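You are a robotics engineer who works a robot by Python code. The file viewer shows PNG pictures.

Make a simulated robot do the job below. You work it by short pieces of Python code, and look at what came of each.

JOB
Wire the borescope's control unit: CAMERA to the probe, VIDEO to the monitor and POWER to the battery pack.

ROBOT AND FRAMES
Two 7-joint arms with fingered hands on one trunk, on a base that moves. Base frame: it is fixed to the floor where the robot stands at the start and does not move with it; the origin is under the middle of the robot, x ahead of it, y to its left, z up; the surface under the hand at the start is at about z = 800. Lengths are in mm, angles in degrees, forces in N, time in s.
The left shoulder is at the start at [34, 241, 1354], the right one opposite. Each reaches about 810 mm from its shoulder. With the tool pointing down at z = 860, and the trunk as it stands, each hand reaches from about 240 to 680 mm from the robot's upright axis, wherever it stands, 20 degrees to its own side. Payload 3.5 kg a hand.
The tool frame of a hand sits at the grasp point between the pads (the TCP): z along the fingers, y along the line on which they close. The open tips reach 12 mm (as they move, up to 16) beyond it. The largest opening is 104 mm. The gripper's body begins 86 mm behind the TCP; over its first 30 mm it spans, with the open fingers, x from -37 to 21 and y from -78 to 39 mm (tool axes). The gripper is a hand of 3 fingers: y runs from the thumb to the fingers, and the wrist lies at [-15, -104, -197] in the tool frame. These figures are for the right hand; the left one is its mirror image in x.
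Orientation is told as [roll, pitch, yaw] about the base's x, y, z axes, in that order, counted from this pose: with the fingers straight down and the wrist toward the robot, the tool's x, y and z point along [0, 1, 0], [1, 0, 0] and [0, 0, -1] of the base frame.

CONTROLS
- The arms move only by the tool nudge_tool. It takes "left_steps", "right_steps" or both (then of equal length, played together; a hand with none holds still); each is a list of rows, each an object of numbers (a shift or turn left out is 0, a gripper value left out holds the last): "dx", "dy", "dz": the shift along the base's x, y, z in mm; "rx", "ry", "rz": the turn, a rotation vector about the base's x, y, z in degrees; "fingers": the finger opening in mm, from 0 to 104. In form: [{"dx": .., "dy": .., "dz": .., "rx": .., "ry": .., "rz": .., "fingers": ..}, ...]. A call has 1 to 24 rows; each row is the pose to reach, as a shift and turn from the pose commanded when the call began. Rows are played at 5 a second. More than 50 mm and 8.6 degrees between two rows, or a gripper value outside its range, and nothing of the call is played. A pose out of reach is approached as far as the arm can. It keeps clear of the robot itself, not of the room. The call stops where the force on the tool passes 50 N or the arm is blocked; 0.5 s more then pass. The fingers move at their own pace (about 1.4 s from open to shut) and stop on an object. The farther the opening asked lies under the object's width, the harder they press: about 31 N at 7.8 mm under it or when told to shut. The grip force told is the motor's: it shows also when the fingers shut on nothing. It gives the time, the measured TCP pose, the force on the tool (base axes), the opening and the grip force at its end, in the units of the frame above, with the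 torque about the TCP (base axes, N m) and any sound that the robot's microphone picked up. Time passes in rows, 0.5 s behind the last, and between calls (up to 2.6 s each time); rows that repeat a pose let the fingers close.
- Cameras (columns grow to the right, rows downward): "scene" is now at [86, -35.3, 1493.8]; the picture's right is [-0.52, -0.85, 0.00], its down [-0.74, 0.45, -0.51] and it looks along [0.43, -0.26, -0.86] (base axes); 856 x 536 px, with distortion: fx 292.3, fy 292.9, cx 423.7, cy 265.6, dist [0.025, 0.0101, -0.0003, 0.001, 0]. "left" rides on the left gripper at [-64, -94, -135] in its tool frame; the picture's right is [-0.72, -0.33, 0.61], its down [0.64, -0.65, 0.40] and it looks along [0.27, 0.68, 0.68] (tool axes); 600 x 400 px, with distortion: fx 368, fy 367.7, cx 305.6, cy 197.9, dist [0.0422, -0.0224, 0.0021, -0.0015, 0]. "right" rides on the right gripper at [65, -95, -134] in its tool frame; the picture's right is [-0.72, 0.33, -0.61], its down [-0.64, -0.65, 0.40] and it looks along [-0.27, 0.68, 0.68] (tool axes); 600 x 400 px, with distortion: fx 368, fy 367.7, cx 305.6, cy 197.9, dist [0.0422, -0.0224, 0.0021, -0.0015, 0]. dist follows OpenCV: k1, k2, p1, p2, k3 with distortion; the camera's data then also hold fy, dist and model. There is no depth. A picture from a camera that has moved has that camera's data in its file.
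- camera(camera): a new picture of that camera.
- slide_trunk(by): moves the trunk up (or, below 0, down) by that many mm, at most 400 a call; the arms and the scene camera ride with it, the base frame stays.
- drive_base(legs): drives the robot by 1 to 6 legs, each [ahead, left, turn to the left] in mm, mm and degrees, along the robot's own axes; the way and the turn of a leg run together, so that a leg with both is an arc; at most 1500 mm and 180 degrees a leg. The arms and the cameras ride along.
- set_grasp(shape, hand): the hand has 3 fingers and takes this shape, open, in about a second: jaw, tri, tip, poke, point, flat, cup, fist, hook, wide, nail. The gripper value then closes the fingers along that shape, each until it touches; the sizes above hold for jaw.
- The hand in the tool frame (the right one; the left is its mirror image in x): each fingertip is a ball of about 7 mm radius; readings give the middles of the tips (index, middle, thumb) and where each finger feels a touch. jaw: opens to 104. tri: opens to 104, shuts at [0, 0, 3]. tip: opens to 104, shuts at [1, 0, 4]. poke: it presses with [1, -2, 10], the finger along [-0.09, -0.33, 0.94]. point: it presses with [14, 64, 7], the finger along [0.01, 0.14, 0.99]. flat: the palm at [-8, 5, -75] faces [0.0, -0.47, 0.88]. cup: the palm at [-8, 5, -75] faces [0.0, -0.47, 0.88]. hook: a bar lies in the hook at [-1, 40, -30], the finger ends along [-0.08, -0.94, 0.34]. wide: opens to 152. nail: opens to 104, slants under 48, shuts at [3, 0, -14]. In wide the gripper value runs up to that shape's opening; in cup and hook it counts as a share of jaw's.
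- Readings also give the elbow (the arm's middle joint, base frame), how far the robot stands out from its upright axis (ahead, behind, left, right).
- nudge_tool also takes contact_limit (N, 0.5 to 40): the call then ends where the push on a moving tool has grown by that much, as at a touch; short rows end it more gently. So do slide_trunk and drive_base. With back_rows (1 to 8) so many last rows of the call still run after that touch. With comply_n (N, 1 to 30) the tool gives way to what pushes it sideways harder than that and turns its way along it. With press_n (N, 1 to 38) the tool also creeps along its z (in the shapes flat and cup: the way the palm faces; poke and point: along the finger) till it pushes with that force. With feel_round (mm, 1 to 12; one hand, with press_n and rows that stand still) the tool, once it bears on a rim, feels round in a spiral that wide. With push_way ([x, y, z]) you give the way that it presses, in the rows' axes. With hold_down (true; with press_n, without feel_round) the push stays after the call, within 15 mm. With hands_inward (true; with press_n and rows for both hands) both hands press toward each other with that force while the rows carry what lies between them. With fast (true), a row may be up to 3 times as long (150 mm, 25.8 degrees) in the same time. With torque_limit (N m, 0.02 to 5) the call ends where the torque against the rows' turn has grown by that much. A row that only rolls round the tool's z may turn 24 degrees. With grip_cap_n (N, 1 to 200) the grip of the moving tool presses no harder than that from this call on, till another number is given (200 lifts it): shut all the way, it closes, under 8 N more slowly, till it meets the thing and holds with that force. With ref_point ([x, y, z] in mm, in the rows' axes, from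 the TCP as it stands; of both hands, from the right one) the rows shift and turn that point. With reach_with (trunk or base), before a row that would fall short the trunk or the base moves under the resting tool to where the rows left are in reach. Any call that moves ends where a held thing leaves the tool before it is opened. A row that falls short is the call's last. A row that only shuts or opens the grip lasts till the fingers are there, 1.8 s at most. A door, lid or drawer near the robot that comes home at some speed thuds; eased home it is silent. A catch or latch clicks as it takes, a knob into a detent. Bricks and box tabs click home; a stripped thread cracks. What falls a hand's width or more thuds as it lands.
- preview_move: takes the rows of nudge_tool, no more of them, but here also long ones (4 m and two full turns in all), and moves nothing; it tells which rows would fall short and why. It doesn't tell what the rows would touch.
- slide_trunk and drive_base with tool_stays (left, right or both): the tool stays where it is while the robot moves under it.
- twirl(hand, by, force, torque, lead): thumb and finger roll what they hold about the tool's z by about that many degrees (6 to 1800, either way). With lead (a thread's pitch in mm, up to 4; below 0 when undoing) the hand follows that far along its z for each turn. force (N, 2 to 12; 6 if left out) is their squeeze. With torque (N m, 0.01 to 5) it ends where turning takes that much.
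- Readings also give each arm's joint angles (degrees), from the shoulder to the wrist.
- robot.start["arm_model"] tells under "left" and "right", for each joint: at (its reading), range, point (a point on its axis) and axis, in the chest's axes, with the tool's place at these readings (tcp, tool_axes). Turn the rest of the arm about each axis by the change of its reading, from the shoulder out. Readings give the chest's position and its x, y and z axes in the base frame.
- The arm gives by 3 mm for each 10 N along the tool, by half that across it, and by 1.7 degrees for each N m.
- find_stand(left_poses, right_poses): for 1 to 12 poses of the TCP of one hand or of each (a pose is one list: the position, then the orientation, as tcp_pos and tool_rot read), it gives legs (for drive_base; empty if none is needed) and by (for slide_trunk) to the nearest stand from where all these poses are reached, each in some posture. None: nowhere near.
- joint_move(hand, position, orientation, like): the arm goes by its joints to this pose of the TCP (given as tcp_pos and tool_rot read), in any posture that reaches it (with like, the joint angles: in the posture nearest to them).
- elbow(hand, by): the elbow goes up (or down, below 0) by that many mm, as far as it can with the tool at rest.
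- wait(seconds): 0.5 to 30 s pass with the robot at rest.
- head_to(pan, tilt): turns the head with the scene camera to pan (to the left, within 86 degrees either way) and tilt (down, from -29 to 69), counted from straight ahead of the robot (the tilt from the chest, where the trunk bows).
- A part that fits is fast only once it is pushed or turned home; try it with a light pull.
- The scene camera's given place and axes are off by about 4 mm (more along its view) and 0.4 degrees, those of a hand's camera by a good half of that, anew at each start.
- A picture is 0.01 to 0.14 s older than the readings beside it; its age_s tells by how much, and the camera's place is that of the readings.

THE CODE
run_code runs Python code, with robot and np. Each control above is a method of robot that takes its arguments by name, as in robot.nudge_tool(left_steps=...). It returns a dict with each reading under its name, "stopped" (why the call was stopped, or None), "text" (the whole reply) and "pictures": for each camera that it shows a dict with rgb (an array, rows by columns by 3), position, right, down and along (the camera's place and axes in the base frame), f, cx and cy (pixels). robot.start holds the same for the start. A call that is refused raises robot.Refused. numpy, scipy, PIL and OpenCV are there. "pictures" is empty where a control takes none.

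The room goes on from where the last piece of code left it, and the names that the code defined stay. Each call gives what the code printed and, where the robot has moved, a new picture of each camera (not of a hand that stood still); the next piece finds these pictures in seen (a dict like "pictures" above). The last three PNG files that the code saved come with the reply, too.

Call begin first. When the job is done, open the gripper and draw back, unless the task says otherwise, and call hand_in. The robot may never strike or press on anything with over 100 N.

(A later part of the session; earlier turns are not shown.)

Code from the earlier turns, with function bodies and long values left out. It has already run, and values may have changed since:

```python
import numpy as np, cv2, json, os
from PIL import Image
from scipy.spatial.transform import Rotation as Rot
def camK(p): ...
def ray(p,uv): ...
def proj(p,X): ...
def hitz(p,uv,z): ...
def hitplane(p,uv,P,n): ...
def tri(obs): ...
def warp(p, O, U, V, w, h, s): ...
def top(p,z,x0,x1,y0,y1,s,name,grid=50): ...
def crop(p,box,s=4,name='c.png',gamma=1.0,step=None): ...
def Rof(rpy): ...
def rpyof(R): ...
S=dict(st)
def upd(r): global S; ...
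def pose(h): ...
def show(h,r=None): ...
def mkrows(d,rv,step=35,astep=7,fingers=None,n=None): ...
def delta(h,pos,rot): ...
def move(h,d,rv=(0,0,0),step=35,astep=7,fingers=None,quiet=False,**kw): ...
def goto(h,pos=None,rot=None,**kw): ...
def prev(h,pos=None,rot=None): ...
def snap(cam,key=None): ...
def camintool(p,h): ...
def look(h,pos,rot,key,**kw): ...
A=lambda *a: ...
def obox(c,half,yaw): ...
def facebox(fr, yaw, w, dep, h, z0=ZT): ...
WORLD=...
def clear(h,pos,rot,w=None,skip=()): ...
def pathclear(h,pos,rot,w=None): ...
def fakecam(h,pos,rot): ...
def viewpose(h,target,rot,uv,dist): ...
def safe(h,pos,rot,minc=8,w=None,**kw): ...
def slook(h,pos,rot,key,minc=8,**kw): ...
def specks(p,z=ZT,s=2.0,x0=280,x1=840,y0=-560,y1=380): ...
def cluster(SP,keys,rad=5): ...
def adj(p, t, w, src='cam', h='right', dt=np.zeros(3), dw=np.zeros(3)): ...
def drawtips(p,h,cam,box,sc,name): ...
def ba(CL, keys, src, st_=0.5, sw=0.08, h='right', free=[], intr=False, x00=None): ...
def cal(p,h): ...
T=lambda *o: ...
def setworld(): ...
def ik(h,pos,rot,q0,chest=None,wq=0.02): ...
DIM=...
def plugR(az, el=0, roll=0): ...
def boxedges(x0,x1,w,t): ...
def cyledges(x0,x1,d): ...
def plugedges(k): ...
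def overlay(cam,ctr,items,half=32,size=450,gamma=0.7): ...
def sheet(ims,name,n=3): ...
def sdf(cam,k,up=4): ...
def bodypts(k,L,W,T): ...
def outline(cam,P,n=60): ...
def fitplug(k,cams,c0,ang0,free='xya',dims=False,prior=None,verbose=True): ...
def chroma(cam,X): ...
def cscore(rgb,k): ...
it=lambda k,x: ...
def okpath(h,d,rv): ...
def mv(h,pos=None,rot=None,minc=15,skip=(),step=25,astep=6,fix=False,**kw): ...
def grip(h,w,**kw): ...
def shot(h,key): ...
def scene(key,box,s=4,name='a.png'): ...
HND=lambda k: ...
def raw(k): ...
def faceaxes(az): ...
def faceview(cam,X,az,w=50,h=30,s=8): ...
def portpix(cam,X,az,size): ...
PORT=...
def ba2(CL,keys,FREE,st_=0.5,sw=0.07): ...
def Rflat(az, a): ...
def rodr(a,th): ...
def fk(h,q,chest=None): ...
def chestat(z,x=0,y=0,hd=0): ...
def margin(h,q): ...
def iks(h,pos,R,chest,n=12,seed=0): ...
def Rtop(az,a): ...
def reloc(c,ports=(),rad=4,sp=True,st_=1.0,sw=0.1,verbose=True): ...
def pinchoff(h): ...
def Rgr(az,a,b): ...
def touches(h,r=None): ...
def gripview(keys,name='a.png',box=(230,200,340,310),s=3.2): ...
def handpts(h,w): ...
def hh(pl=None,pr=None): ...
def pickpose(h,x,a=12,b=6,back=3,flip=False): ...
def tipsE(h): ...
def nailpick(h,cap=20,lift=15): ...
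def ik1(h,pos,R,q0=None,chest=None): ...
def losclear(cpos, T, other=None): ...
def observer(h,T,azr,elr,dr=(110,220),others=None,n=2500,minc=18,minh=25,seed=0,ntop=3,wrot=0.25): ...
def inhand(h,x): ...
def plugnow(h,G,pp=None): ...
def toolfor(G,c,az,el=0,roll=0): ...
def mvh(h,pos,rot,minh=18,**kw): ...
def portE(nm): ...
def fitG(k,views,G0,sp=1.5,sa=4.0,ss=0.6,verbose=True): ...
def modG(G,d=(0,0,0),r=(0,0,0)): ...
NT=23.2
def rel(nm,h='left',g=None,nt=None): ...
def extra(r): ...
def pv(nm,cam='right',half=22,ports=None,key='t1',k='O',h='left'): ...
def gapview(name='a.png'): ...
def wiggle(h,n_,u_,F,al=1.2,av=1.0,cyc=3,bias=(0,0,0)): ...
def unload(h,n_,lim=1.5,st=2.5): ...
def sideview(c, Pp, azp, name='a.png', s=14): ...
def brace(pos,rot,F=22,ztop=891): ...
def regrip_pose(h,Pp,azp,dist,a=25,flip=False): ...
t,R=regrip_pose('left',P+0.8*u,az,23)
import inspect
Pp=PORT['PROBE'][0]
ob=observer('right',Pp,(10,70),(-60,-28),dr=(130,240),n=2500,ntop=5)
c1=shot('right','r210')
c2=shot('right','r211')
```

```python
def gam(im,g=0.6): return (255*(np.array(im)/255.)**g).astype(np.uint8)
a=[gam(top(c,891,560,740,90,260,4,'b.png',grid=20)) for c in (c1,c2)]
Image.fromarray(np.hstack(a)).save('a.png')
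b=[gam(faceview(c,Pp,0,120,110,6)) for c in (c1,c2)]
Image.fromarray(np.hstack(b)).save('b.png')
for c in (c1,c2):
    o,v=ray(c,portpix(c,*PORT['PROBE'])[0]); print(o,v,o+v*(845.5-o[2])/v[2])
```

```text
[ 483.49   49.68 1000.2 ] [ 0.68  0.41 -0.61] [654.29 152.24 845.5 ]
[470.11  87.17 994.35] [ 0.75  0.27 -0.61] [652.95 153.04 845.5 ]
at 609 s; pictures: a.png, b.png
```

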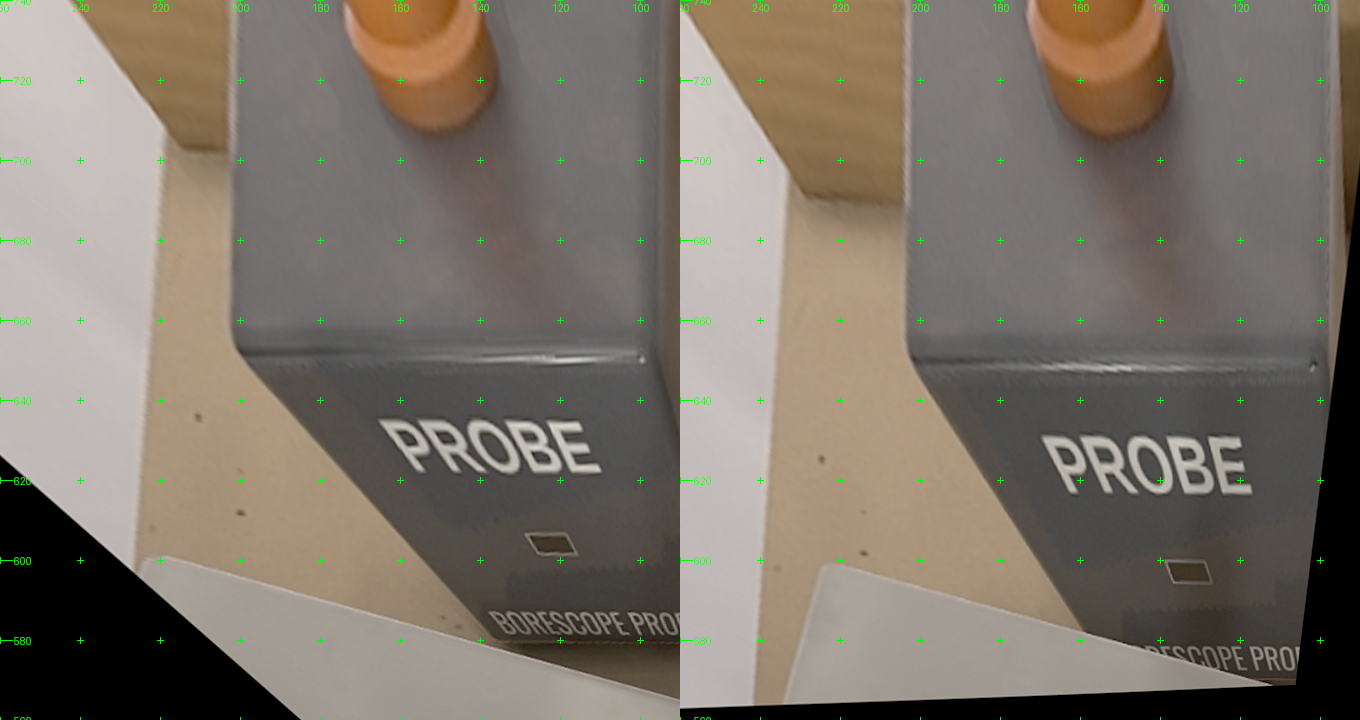

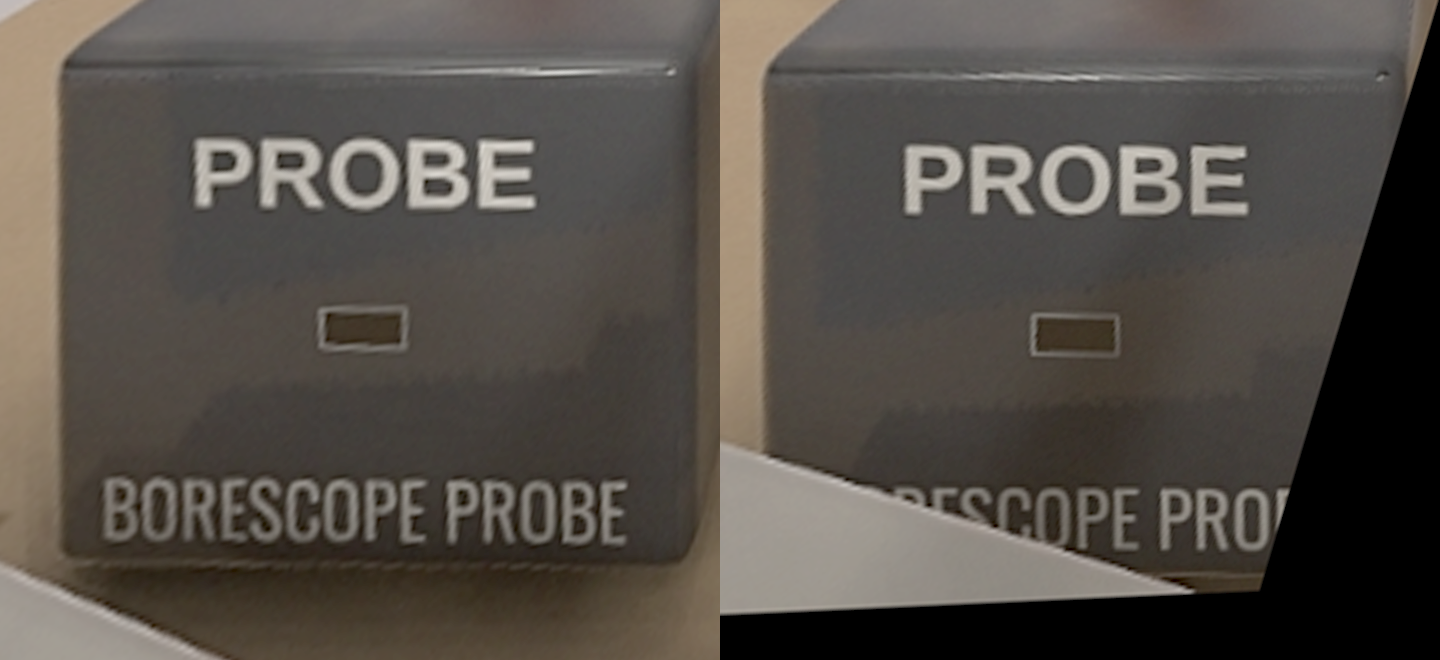

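```python
PORT['PROBE']=(A(653.6,152.6,845.5),-0.7,(13,5.5))
mvh('right',A(560,80,990),Rof([-20,-20,55]))
mvh('right',A(450,-20,1010),Rof([0,-5,30]))
mvh('left',A(400,290,1010),Rof([5,3,-45]))
r=upd(robot.drive_base(legs=[[15,-189,0]])); print(r['stopped'],r['robot x, y, heading'],r['stands out'])
r=upd(robot.slide_trunk(by=-85,tool_stays='both')); print(r['stopped'],r['chest position'],r['stands out']); show('left');show('right')
```

```text
right t 611.0 pos [561.1, 79.2, 990.0] rot [-19.7, -19.9, 55.0] F [-0.8, -0.1, 0.0] M [0.02, 0.0, 0.01] w 0.0 g 0.0 stop None
   q [45.2, 37.4, -49.0, 105.2, 39.1, -45.1, -4.0] {'rod': 22.6}
right t 612.8 pos [449.3, -20.9, 1008.7] rot [0.1, -5.2, 29.6] F [-0.5, 0.0, 0.1] M [-0.01, -0.04, 0.01] w 0.0 g 0.0 stop None
   q [37.0, 56.0, -36.0, 127.0, 50.8, -68.6, 24.0] {}
left t 615.3 pos [398.7, 290.8, 1009.8] rot [5.0, 3.1, -45.1] F [1.1, -0.2, 0.1] M [-0.03, 0.03, -0.01] w 30.8 g 0.0 stop None
   q [76.3, 46.1, -81.2, 130.6, 52.3, -70.8, 39.2] {}
None [14.5, -2.0, 0.7] [493.0, 240.0, 503.0, 556.0]
None [68.5, 1.1, 1181.8] [493.0, 240.0, 506.0, 561.0]
left t 619.3 pos [413.5, 103.7, 1011.3] rot [5.2, 3.1, -45.1] F [-0.3, 0.0, 1.1] M [0.0, 0.02, 0.0] w 30.8 g 0.2 stop None
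right t 619.3 pos [464.9, -207.0, 1010.6] rot [-0.1, -5.2, 29.9] F [-0.1, 0.0, 0.3] M [0.01, 0.0, -0.02] w 0.0 g 0.0 stop None
at 619 s; pictures: scene, right, left
```

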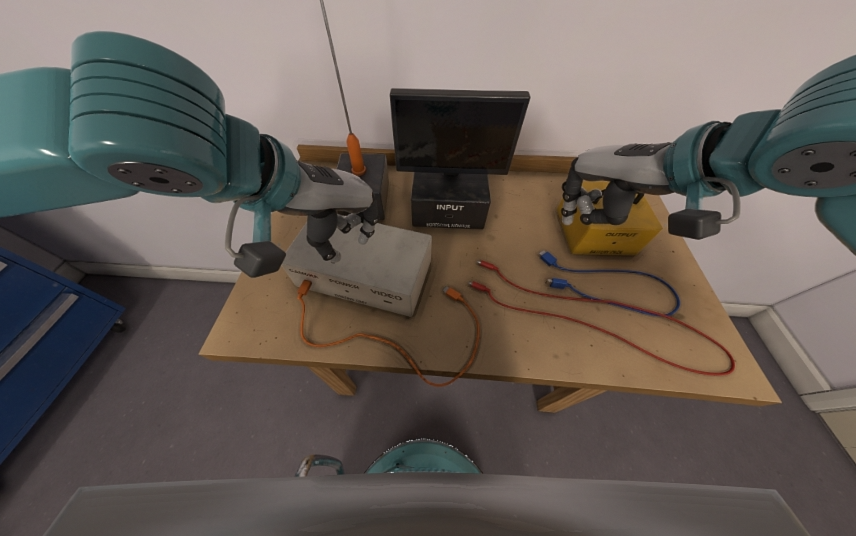

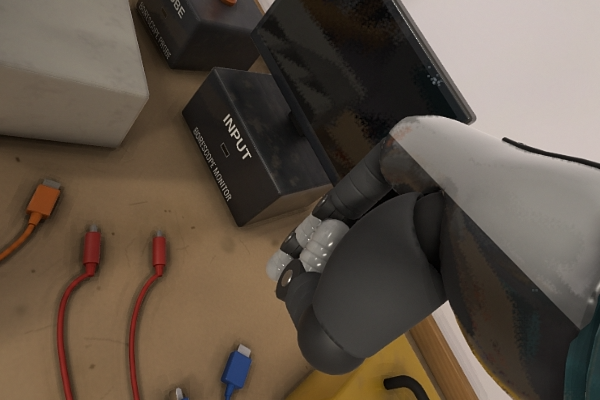

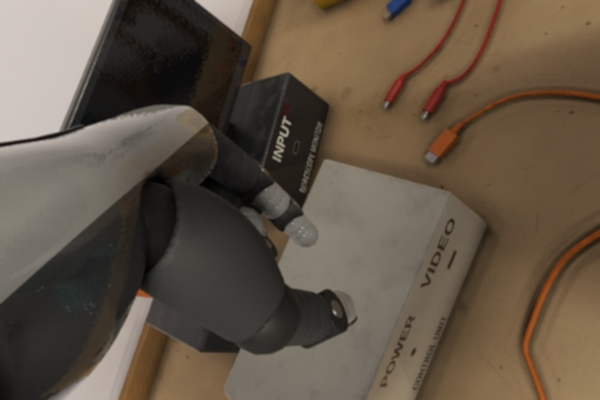

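```python
upd(robot.set_grasp(shape='nail',hand='left')); grip('left',27)
mvh('right',A(470,-170,935),Rof([-8,-10,35]))
cl=shot('left','l212'); cr=shot('right','r212')
cl=reloc(cl); cr=reloc(cr)
x=fitplug('O',[cl,cr],A(452,-58,805),[60,0,0]); 
for c in (cl,cr): fitplug('O',[c],x[:3],x[3:6])
sheet([overlay(c,x[:3],[it('O',x)]) for c in (cl,cr)],'a.png',2)
t,R=pickpose('left',x,12,6,3); print(t,rpyof(R),clear('left',t,R,27))
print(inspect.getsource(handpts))
```

```text
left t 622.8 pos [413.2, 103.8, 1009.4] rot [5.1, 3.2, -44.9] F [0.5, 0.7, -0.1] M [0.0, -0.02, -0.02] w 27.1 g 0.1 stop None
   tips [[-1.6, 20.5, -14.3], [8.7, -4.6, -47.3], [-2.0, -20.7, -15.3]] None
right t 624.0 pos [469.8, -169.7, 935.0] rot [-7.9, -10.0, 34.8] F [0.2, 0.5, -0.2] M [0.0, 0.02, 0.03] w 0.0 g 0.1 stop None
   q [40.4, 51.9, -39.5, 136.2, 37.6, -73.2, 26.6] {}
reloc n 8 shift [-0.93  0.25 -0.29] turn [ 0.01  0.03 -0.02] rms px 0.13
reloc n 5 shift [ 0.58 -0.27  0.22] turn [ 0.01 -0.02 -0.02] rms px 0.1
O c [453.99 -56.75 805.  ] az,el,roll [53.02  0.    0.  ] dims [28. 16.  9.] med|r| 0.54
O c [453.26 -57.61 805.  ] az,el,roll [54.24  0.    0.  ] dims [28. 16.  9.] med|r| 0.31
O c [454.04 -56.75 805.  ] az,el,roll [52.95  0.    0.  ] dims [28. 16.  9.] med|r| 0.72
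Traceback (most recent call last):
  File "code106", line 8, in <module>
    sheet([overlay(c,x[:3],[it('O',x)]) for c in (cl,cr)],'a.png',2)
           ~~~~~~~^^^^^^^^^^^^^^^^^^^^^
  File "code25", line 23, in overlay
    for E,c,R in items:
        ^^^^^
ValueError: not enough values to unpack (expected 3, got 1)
at 625 s; pictures: scene, right, left
```

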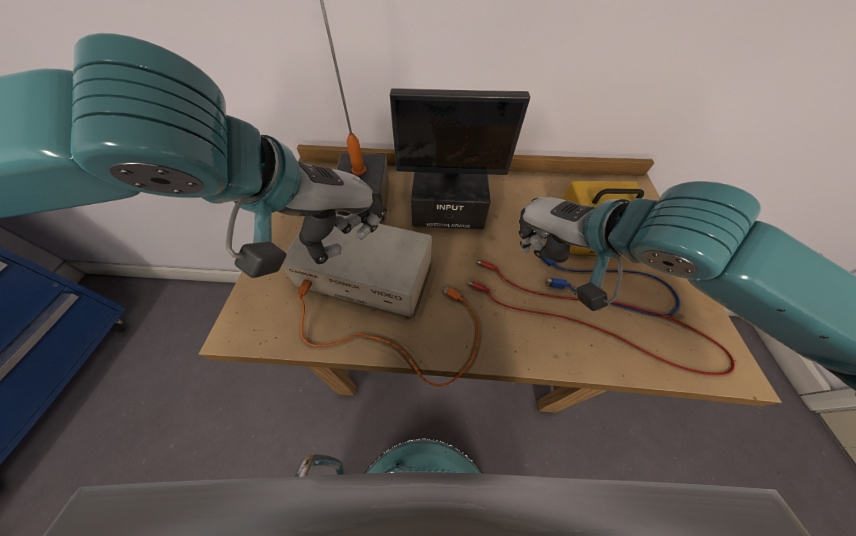

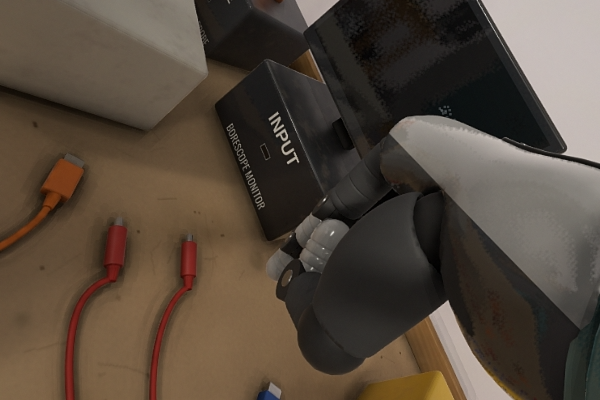

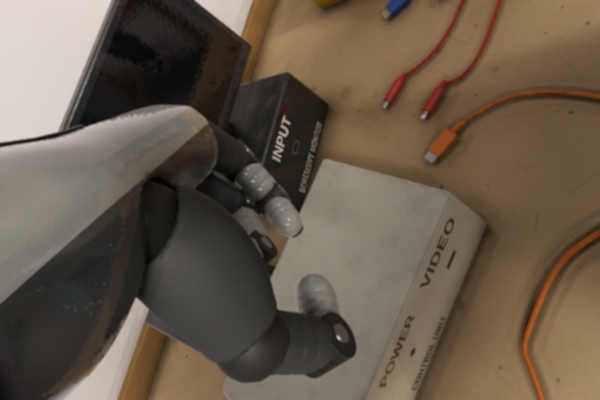

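```python
sheet([overlay(c,x[:3],it('O',x)) for c in (cl,cr)],'a.png',2)
Pp,azp,_=PORT['PROBE']; n_=faceaxes(azp)[0]
for a in (8,12,16,20):
  for back in (3,6):
    t,R=pickpose('left',x,a,6,back); Gt=(R.T@(x[:3]-t),R.T@plugR(*x[3:6]))
    o=[]
    for gap in (4,-9):
        tt,RR=toolfor(Gt,Pp-(NT+gap)*n_,azp); c=clear('left',tt,RR,14); o.append((c['cu'],c['probe'],c['rod']))
    print(a,back,clear('left',t,R,27)['cu'],o)
```

```text
8 3 26.3 [(4.4, 12.7, 32.3), (16.8, -0.2, 19.5)]
8 6 28.5 [(1.6, 15.7, 35.3), (14.0, 2.8, 22.4)]
12 3 32.5 [(1.3, 14.8, 39.7), (13.0, 1.8, 26.8)]
12 6 34.8 [(-1.6, 17.8, 42.7), (10.4, 4.8, 29.8)]
16 3 38.6 [(-1.9, 16.7, 47.1), (9.2, 3.7, 34.2)]
16 6 41.1 [(-4.8, 19.7, 50.1), (6.7, 6.7, 37.1)]
20 3 43.0 [(-5.1, 18.5, 53.0), (5.3, 5.5, 40.0)]
20 6 45.7 [(-7.9, 21.5, 56.0), (2.9, 8.5, 43.0)]
at 625 s; pictures: a.png
```

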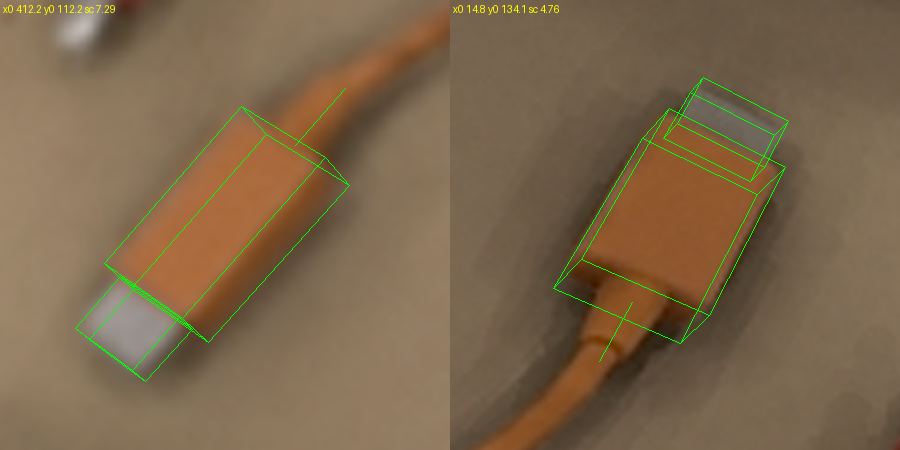

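```python
xO1=x.copy(); xO1[:2]=[453.7,-57.1]; xO1[3]=53.5
t,R=pickpose('left',xO1,10,6,5); print(t,rpyof(R))
mvh('right',A(480,-215,945),Rof([-8,-10,35]))
mvh('left',t+A(0,0,150),R)
mvh('left',t+A(0,0,22),R,skip=('table',),fix=True)
cl=reloc(shot('left','l213')); cr=reloc(shot('right','r213'))
p,Rn=pose('left'); print('pinch',p+Rn@pinchoff('left'), 'target',t+R@pinchoff('left'))
sheet([overlay(c,xO1[:3]+A(0,0,8),it('O',xO1),half=40,size=600) for c in (cl,cr)],'a.png',2)
```

```text
[454.62 -58.62 793.33] [ 10.05  -5.91 -37.55]
right t 625.9 pos [480.0, -213.8, 944.1] rot [-7.8, -9.7, 35.2] F [0.5, 0.5, 0.2] M [-0.05, -0.02, 0.0] w 0.0 g 0.0 stop None
   q [38.6, 60.8, -34.3, 133.5, 46.9, -65.2, 21.5] {}
left t 628.0 pos [452.7, -57.0, 944.9] rot [9.8, -5.7, -37.6] F [0.3, 0.2, 0.9] M [-0.02, 0.01, 0.01] w 27.1 g 0.0 stop None
   q [82.7, 12.3, -85.8, 116.5, 34.2, -86.1, 60.7] {}
left t 630.8 pos [454.3, -58.1, 815.7] rot [10.1, -6.1, -37.6] F [0.5, 0.5, 0.0] M [-0.03, 0.01, -0.03] w 27.1 g 0.1 stop None
   q [70.9, 12.2, -97.5, 106.3, 17.0, -73.5, 64.6] {}
reloc n 2 shift [-0.17 -0.08  0.06] turn [-0.01 -0.01  0.02] rms px 0.06
reloc n 1 shift [ 0.1  -0.11  0.05] turn [-0.   -0.01 -0.01] rms px 0.02
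pinch [450.65 -60.57 829.86] target [450.73 -61.12 807.5 ]
at 632 s; pictures: scene, right, left, a.png
```

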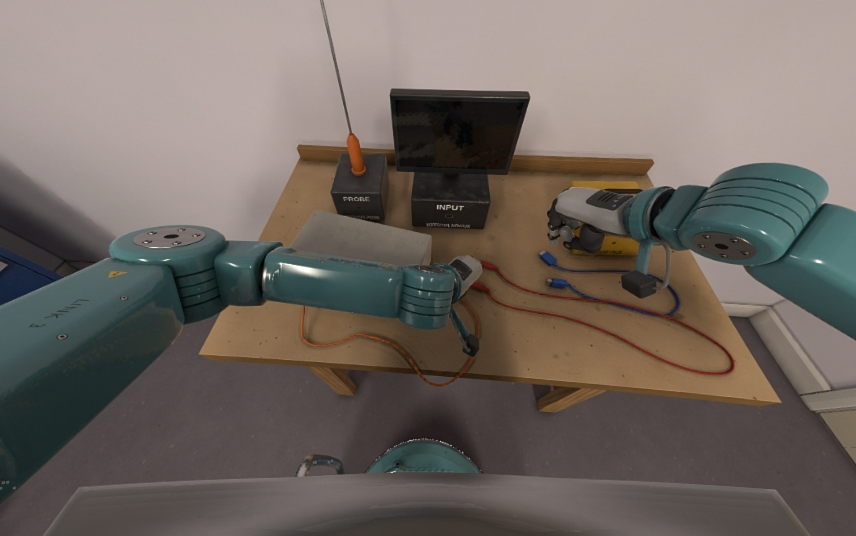

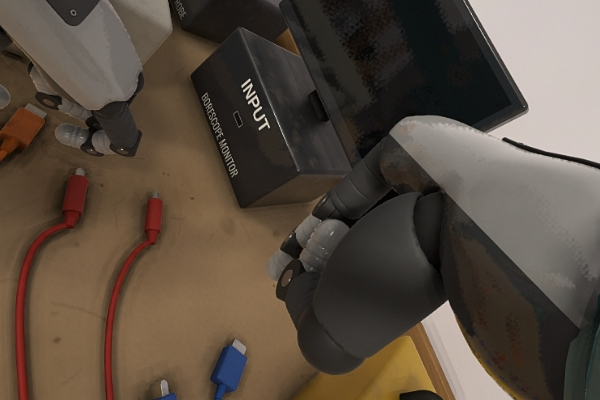

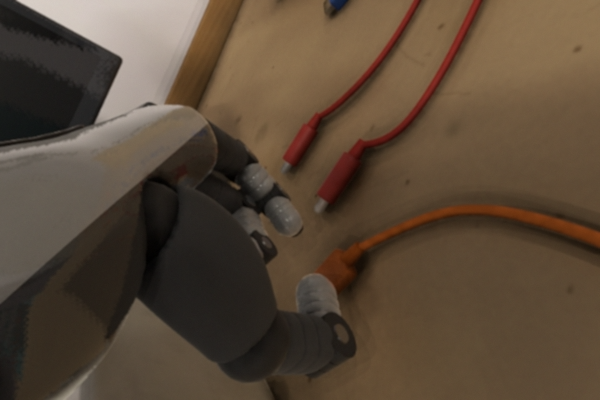

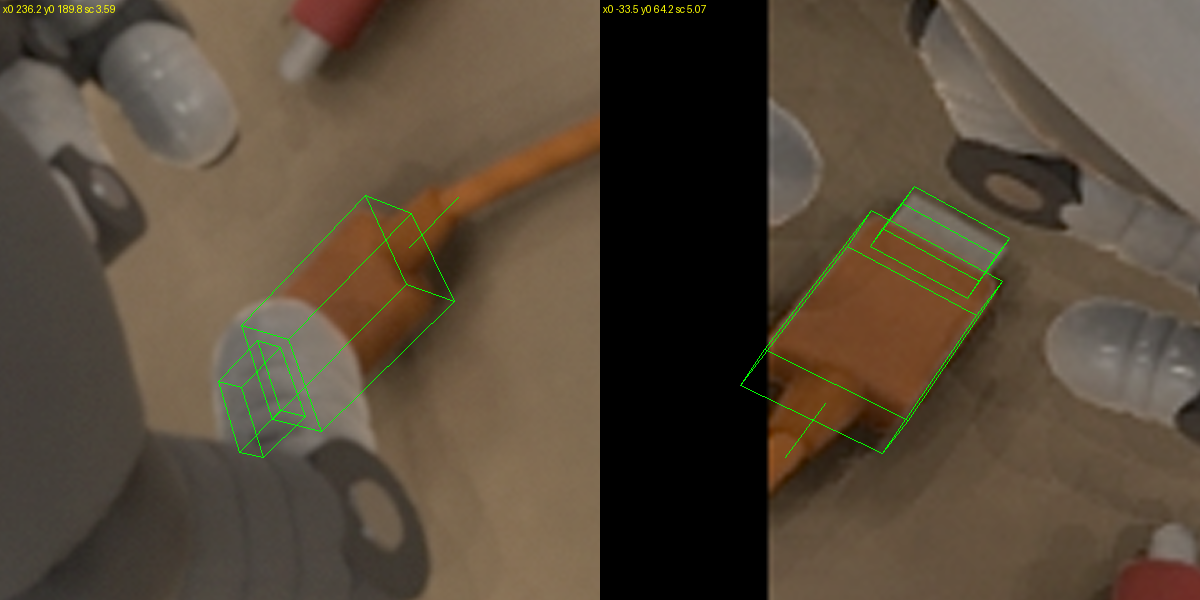

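```python
def nailpick(h,cap=20,lift=15):
    r=move(h,[0,0,-27],step=2.5,contact_limit=3); print(r.get(h+'_touch'),touches(h))
    grip(h,0,grip_cap_n=5,press_n=3); print(touches(h))
    grip(h,0,grip_cap_n=cap); print(touches(h)); pg=pose(h)
    move(h,[0,0,lift],step=6); r=upd(robot.wait(seconds=2)); print(r[h+'_fingertips'],r.get(h+'_touch'))
    return pg
pg=nailpick('left',cap=24,lift=25)
G=(pg[1].T@(xO1[:3]-pg[0]),pg[1].T@plugR(*xO1[3:6])); print(G[0])
cl=shot('left','l214'); cr=shot('right','r214')
xn=plugnow('left',G); print(xn)
sheet([overlay(c,xn[:3],it('O',xn),half=35,size=600) for c in (cl,cr)],'a.png',2)
```

```text
left t 634.5 pos [455.2, -56.3, 795.9] rot [10.1, -6.1, -37.7] F [0.6, 0.3, 1.7] M [-0.03, 0.04, 0.03] w 27.7 g 0.0 stop stopped in row 11 (left hand): the force on the tool changed by as much as was asked; the commanded pose now lies on the row's line, as far along as the tool got
[None, None, [-7.2, -25.6, -8.3]] [None, None, array([429.3, -47. , 800. ])]
left t 636.3 pos [454.9, -56.4, 796.0] rot [10.0, -6.0, -37.2] F [-0.4, 1.3, 2.0] M [0.03, 0.03, -0.05] w 11.2 g 5.1 stop None
   tips [[-2.8, 12.0, -13.1], [9.4, -3.5, -54.2], [-2.2, -14.6, -14.9]] [[-2.3, 7.2, -11.6], None, [-3.4, -12.1, -9.4]]
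[array([457.1, -63.4, 807.7]), None, array([441.6, -52.5, 803.4])]
left t 637.1 pos [454.8, -56.4, 796.1] rot [10.0, -6.0, -37.2] F [0.9, 1.6, 5.5] M [-0.01, 0.09, -0.04] w 9.7 g 23.9 stop None
   tips [[-2.8, 12.0, -13.1], [8.8, -2.1, -58.2], [-3.3, -13.0, -15.1]] [[0.5, 7.0, -8.7], None, [-1.0, -10.7, -8.9]]
[array([459. , -60.9, 805.4]), None, array([444.1, -51.4, 803.5])]
left t 638.4 pos [454.5, -57.3, 818.1] rot [10.1, -6.0, -37.2] F [-0.6, -0.5, -0.1] M [0.02, -0.03, -0.01] w 9.0 g 24.1 stop None
[[-2.8, 12.0, -13.1], [9.1, -2.4, -59.2], [-3.5, -15.0, -14.7]] [[0.7, 7.2, -9.8], None, [0.1, -9.4, -8.9]]
[ 0.34  0.48 -8.98]
[453.39 -58.21 826.9   53.51   0.1   -0.  ]
at 641 s; pictures: scene, left, a.png
```

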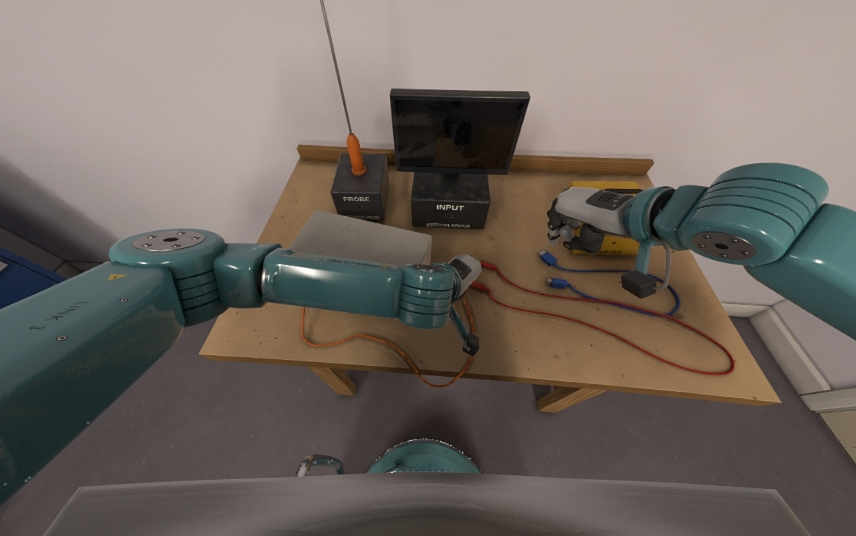

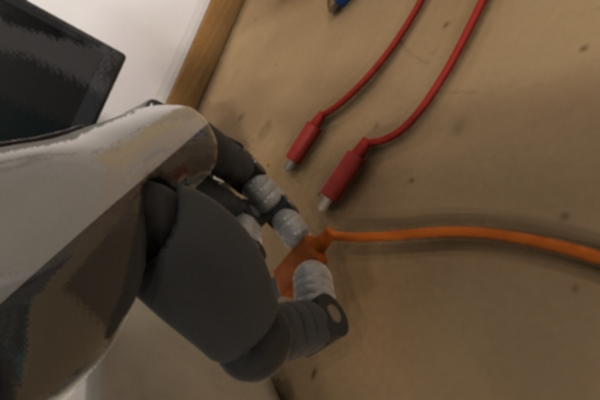

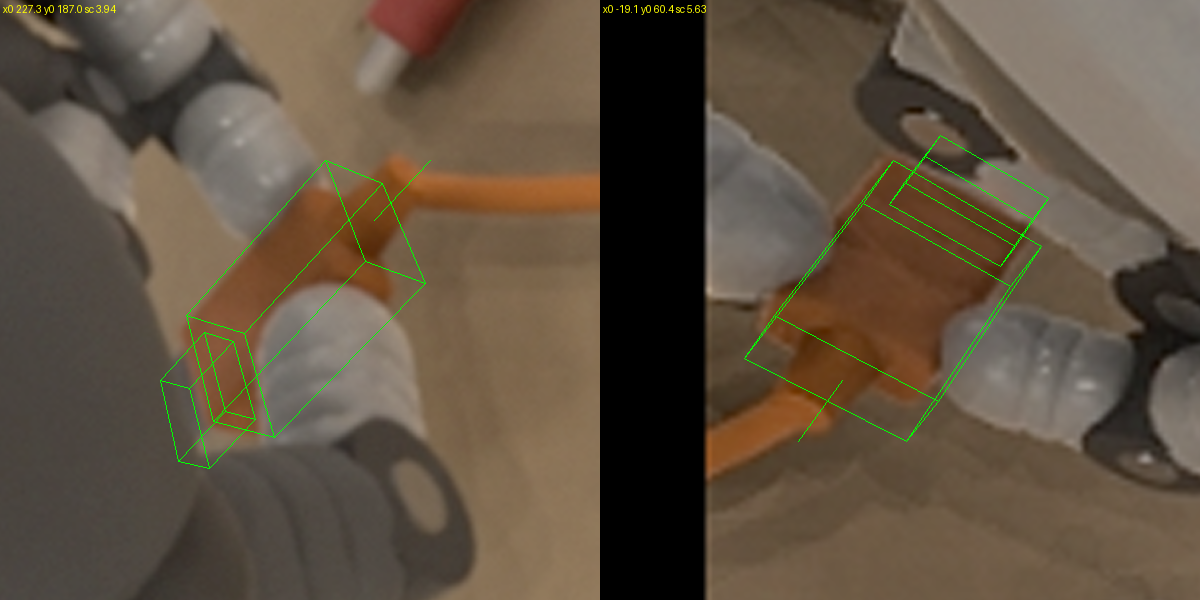

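```python
print(fitplug('O',[cl,cr],xn[:3],xn[3:6],free='xyzaer'))
tt,RR=toolfor(G,A(440,-60,900),20)
mvh('left',tt,RR,step=15,astep=4)
xn=plugnow('left',G); print(xn, S['left_fingertips'],S.get('left_touch'))
ob=observer('right',xn[:3],(85,135),(-25,5),dr=(110,200),n=2500,ntop=4)
```

```text
O c [454.01 -55.93 827.57] az,el,roll [50.88 -6.05 -4.58] dims [28. 16.  9.] med|r| 0.99
[454.01 -55.93 827.57  50.88  -6.05  -4.58  28.    16.     9.  ]
left t 643.6 pos [441.7, -60.8, 892.0] rot [9.8, -5.7, -70.9] F [0.1, -0.6, -0.2] M [-0.02, 0.0, -0.02] w 8.8 g 23.9 stop None
   q [86.2, 21.6, -97.2, 113.4, 44.7, -49.5, 32.0] {'table': 22.1, 'cu': 35.4}
[440.44 -60.81 900.91  19.78  -0.2    0.3 ] [[-2.8, 12.0, -13.1], [9.1, -2.4, -59.2], [-2.3, -14.9, -14.6]] [[1.3, 7.0, -7.9], None, [1.2, -8.5, -8.7]]
tcp [519. -47. 835.] rpy [  7. -20.  75.] az/el/d 88 -17 112 uv [211.  60.] q [ 51.  31. -53.  84.  97. -52. -50.]
tcp [536. -55. 856.] rpy [ 16. -30.  60.] az/el/d 88 -16 121 uv [112.  96.] q [ 48.  36. -54.  85. 112. -40. -53.]
tcp [526. -47. 849.] rpy [ 17. -28.  66.] az/el/d 91 -16 121 uv [142.  95.] q [ 48.  31. -50.  80. 108. -51. -54.]
tcp [532. -50. 861.] rpy [ 14. -35.  63.] az/el/d 86 -12 122 uv [136. 104.] q [ 47.  36. -53.  85. 117. -40. -62.]
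at 644 s; pictures: scene, left
```

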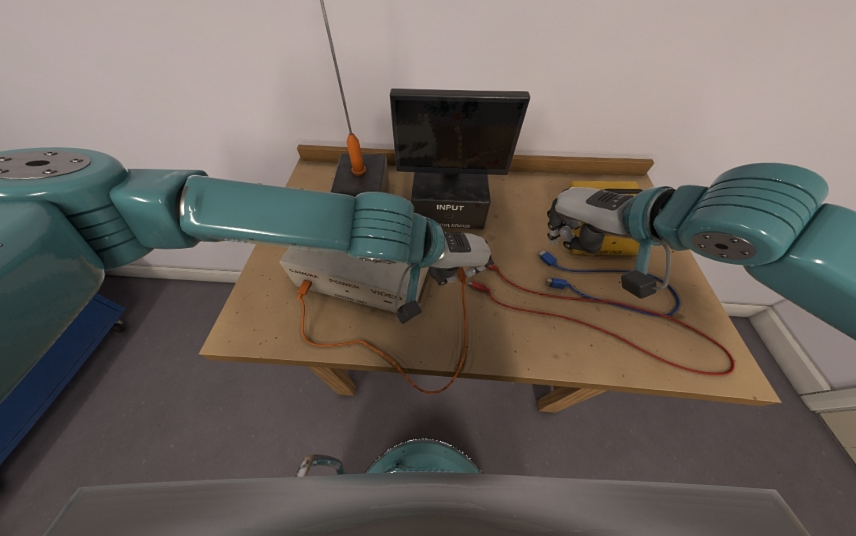

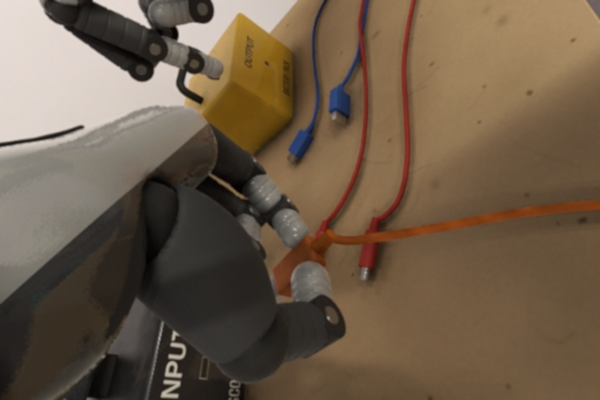

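```python
pe,Re=ob[3]
mvh('right',pe+A(8,-90,20),Re)
mvh('right',pe+A(8,-25,-3),Re,step=15)
cl=shot('left','l215'); cr=shot('right','r215')
xn=plugnow('left',G); print(xn)
sheet([overlay(c,xn[:3],it('O',xn),half=35,size=700) for c in (cl,cr)],'a.png',2)
```

```text
Traceback (most recent call last):
  File "code111", line 3, in <module>
    mvh('right',pe+A(8,-90,20),Re)
    ~~~^^^^^^^^^^^^^^^^^^^^^^^^^^^
  File "code74", line 6, in mvh
    return mv(h,pos,rot,**kw)
  File "code29", line 13, in mv
    if bad: raise RuntimeError('too near %s'%bad)
            ^^^^^^^^^^^^^^^^^^^^^^^^^^^^^^^^^^^^^
RuntimeError: too near {'bat': 7.9}
at 644 s; pictures: none, as the robot has not moved
```

```python
print(clear('right',pe,Re),clear('right',pe+A(8,-25,-3),Re), fk('right',np.array(S['right_joint angles']))[2])
```

```text
{'table': 45.3, 'cu': 22.6, 'mon': 67.3, 'screen': 127.7, 'probe': 174.0, 'rod': 220.4, 'bat': 39.1} {'table': 42.3, 'cu': 45.7, 'mon': 58.2, 'screen': 118.8, 'probe': 190.4, 'rod': 235.9, 'bat': 15.4} [array([  88.86, -172.31, 1180.15]), array([  89.16, -239.31, 1180.15]), array([ 111.62, -318.27, 1141.92]), array([ 191.56, -494.28, 1052.46]), array([ 262.47, -435.34, 1068.48]), array([ 361.7 , -283.16, 1121.93]), array([ 397.89, -265.  , 1084.7 ])]
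at 644 s; pictures: none, as the robot has not moved
```

```python
def armclear(h,q,chest=None):
    pts=fk(h,q,chest)[2]; X=np.array([pts[3]*(1-f)+pts[5]*f for f in np.linspace(0,1,8)]+[pts[6]]); m=1e9
    for k,(c,hf,Rb) in WORLD.items():
        qq=np.abs((X-c)@Rb)-hf; m=min(m,(np.linalg.norm(np.maximum(qq,0),axis=1)+np.minimum(qq.max(1),0)).min()-55)
    return round(float(m),1)
def interp(p0,R0,p1,R1,f):
    rv=Rot.from_matrix(R1@R0.T).as_rotvec(); return p0+(p1-p0)*f,Rot.from_rotvec(rv*f).as_matrix()@R0
def segc(h,a,b,skip=(),n=14):
    m=1e9;k=1e9
    for f in np.linspace(0,1,n):
        pp=interp(*a,*b,f); m=min(m,min(clear(h,*pp,skip=skip).values())); k=min(k,hh(**{'pl' if h=='left' else 'pr':pp}))
    return m,k
def go(h,pos,rot,minc=18,minh=22,skip=(),seed=0,**kw):
    R1=np.array(rot,float); R1=Rof(R1) if R1.ndim==1 else R1; a=pose(h); b=(np.array(pos,float),R1)
    e=[segc(h,z,z,skip,1) for z in (a,b)]; mc=min(minc,e[0][0]-1,e[1][0]-1); mh=min(minh,e[0][1]-1,e[1][1]-1)
    if e[1][0]<min(minc,15) or e[1][1]<min(minh,15): raise RuntimeError('goal too near %s'%(e[1],))
    ok=lambda s:s[0]>=mc and s[1]>=mh
    way=None
    if ok(segc(h,a,b,skip)): way=[b]
    else:
        rs=np.random.RandomState(seed); c=[]
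        for i in range(250):
            f=rs.uniform(0,1); p=a[0]+(b[0]-a[0])*f+rs.normal(0,45,3)+A(0,0,30); R=interp(*a,*b,rs.uniform(0,1))[1]
            c.append((np.linalg.norm(p-a[0])+np.linalg.norm(p-b[0]),p,R))
        for L,p,R in sorted(c,key=lambda z:z[0]):
            s=segc(h,(p,R),(p,R),skip,1)
            if s[0]<minc+5 or s[1]<minh+5: continue
            if ok(segc(h,a,(p,R),skip)) and ok(segc(h,(p,R),b,skip)) and ik1(h,p,R)[1]<1: way=[(p,R),b]; break
    if way is None: raise RuntimeError('no way')
    for p,R in way: r=mvh(h,p,R,minh=mh-2,minc=mc-2,skip=skip,**kw)
    return r
tt,RR=toolfor(G,A(420,-10,975),0)
go('left',tt,RR,step=15,astep=4)
xn=plugnow('left',G); print(xn, S['left_fingertips'],S.get('left_touch'))
ob=observer('right',xn[:3],(75,125),(-15,5),dr=(110,200),n=2000,ntop=4,minc=30,minh=30)
```

```text
left t 645.5 pos [421.9, -10.1, 965.2] rot [10.3, -6.2, -90.7] F [0.4, 0.1, -1.3] M [0.01, 0.01, 0.03] w 8.8 g 24.0 stop None
   q [100.7, 34.1, -98.5, 119.7, 80.8, -38.9, -4.5] {'cu': 38.4}
[420.64  -9.6  974.09   0.03   0.3   -0.2 ] [[-2.8, 12.0, -13.1], [9.1, -2.4, -59.2], [-2.1, -14.3, -15.2]] [[1.4, 7.1, -8.8], None, [0.9, -9.5, -9.1]]
tcp [509.  18. 973.] rpy [  3. -48.  68.] az/el/d 76 -10 110 uv [135. 178.] q [ 58.  41. -67. 105. 121. -15. -59.]
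tcp [514.  39. 951.] rpy [  4. -44.  84.] az/el/d 100 -6 110 uv [122.  90.] q [ 57.  28. -57.  87. 123. -43. -68.]
tcp [507.  21. 942.] rpy [ 21. -48.  58.] az/el/d 82 2 112 uv [160. 119.] q [  86.   38. -111.   96.   50.   27.   38.]
tcp [497.  28. 940.] rpy [ 36. -42.  53.] az/el/d 88 -5 114 uv [141. 167.] q [ 45.  29. -49.  90. 121. -40. -49.]
at 646 s; pictures: scene, left
```

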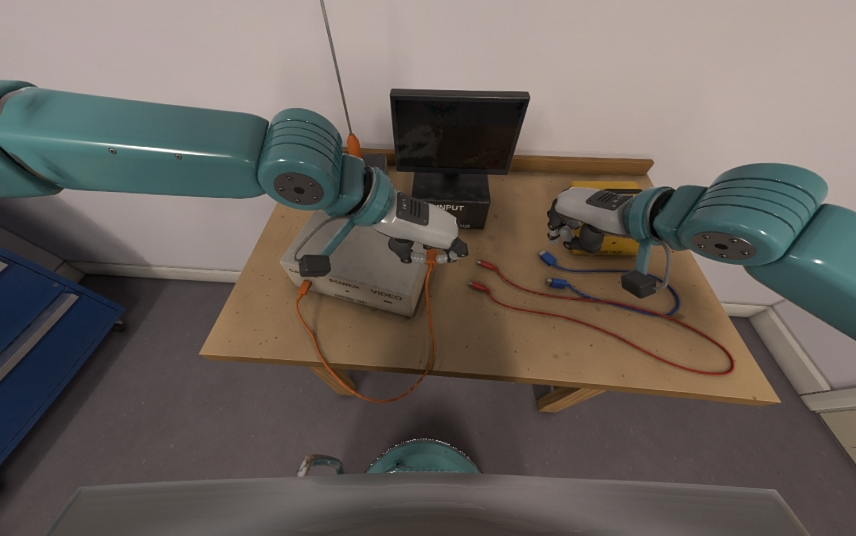

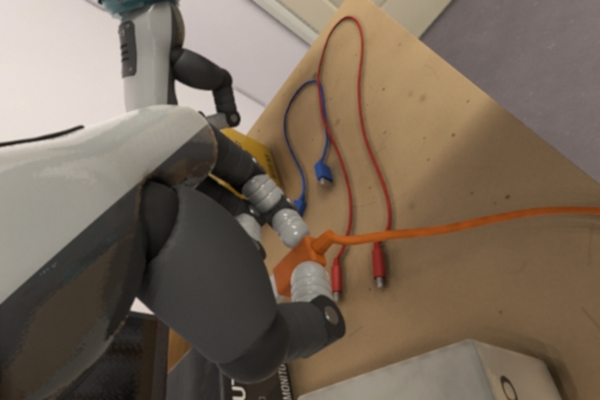

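```python
pe,Re=ob[0]
go('right',pe+A(10,-15,-5),Re)
cl=shot('left','l215'); cr=shot('right','r215')
xn=plugnow('left',G); print(xn)
sheet([overlay(c,xn[:3],it('O',xn),half=35,size=700) for c in (cl,cr)],'a.png',2)
```

```text
right t 648.9 pos [520.9, 3.8, 967.6] rot [2.9, -47.9, 68.6] F [-0.5, -0.8, -0.6] M [0.01, -0.03, -0.01] w 0.0 g 0.1 stop None
   q [41.9, 32.0, -42.2, 102.0, 101.8, -33.3, -51.3] {}
[419.84  -8.53 972.99   0.03   0.3   -0.  ]
at 650 s; pictures: scene, right, a.png
```

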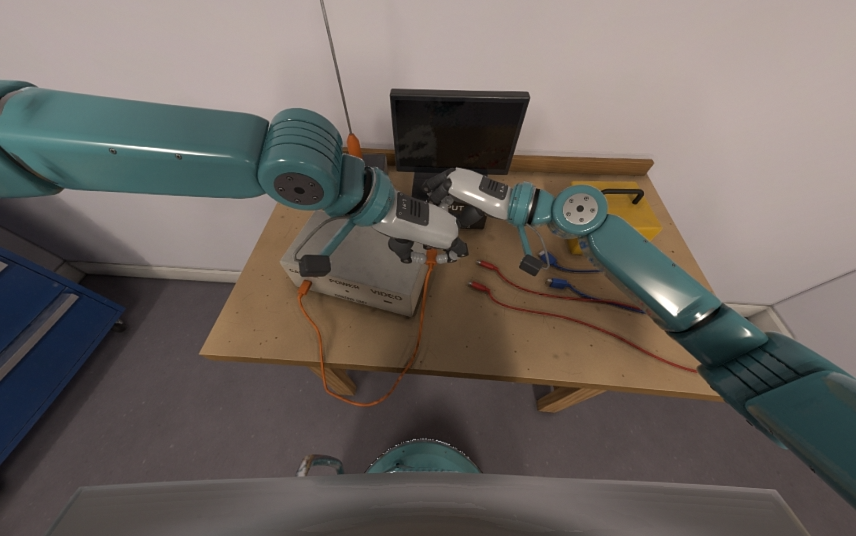

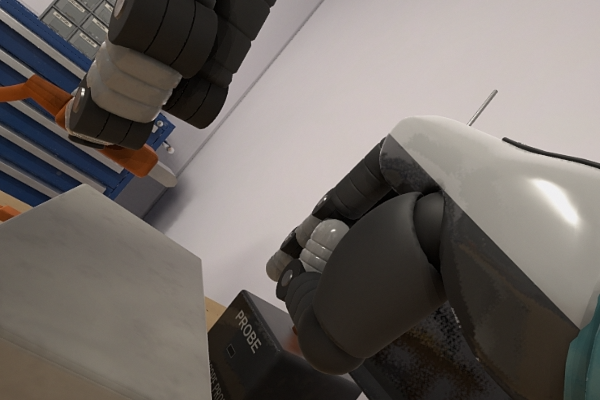

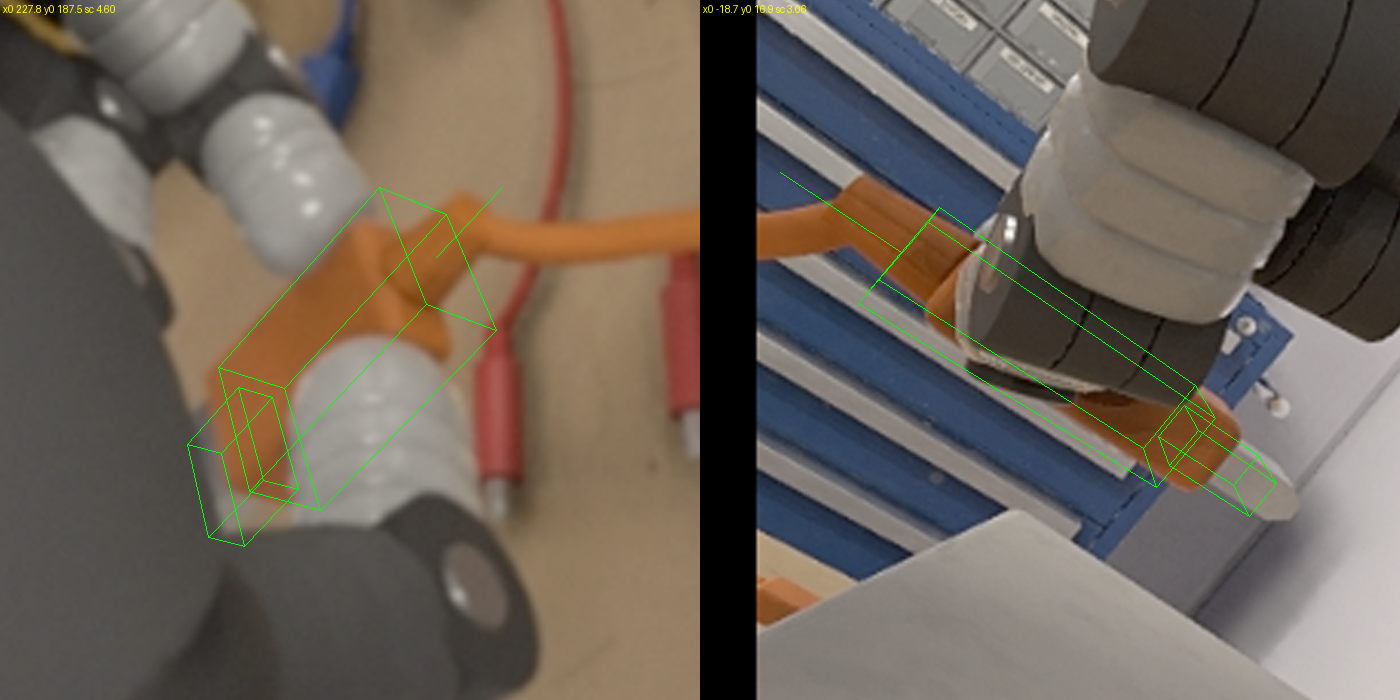

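```python
print(DIM)
x1=xn.copy(); x1[0]+=4.3; x1[1]+=1.2
x2=fitplug('O',[cl,cr],x1[:3],x1[3:6],free='xyzae')
sheet([overlay(c,xx[:3],it('O',xx),half=30,size=600) for xx in (x1,x2) for c in (cl,cr)],'a.png',2)
print(touches('left'))
```

```text
{'O': {'L': 28, 'W': 16, 'T': 9, 'nl': 9.5, 'nw': 12, 'nt': 4.5}, 'B': {'L': 28, 'W': 20, 'T': 11, 'nl': 7.5, 'nw': 14, 'nt': 4.5}, 'R': {'L': 28, 'W': 11.5, 'T': 11.5, 'nl': 7.5, 'nw': 5.5, 'nt': 5.5}}
O c [423.3   -8.37 974.38] az,el,roll [-4.08 -3.55 -0.  ] dims [28. 16.  9.] med|r| 2.36
[array([420.7, -15.6, 973.6]), None, array([420.5,   0.7, 971.5])]
at 650 s; pictures: a.png
```

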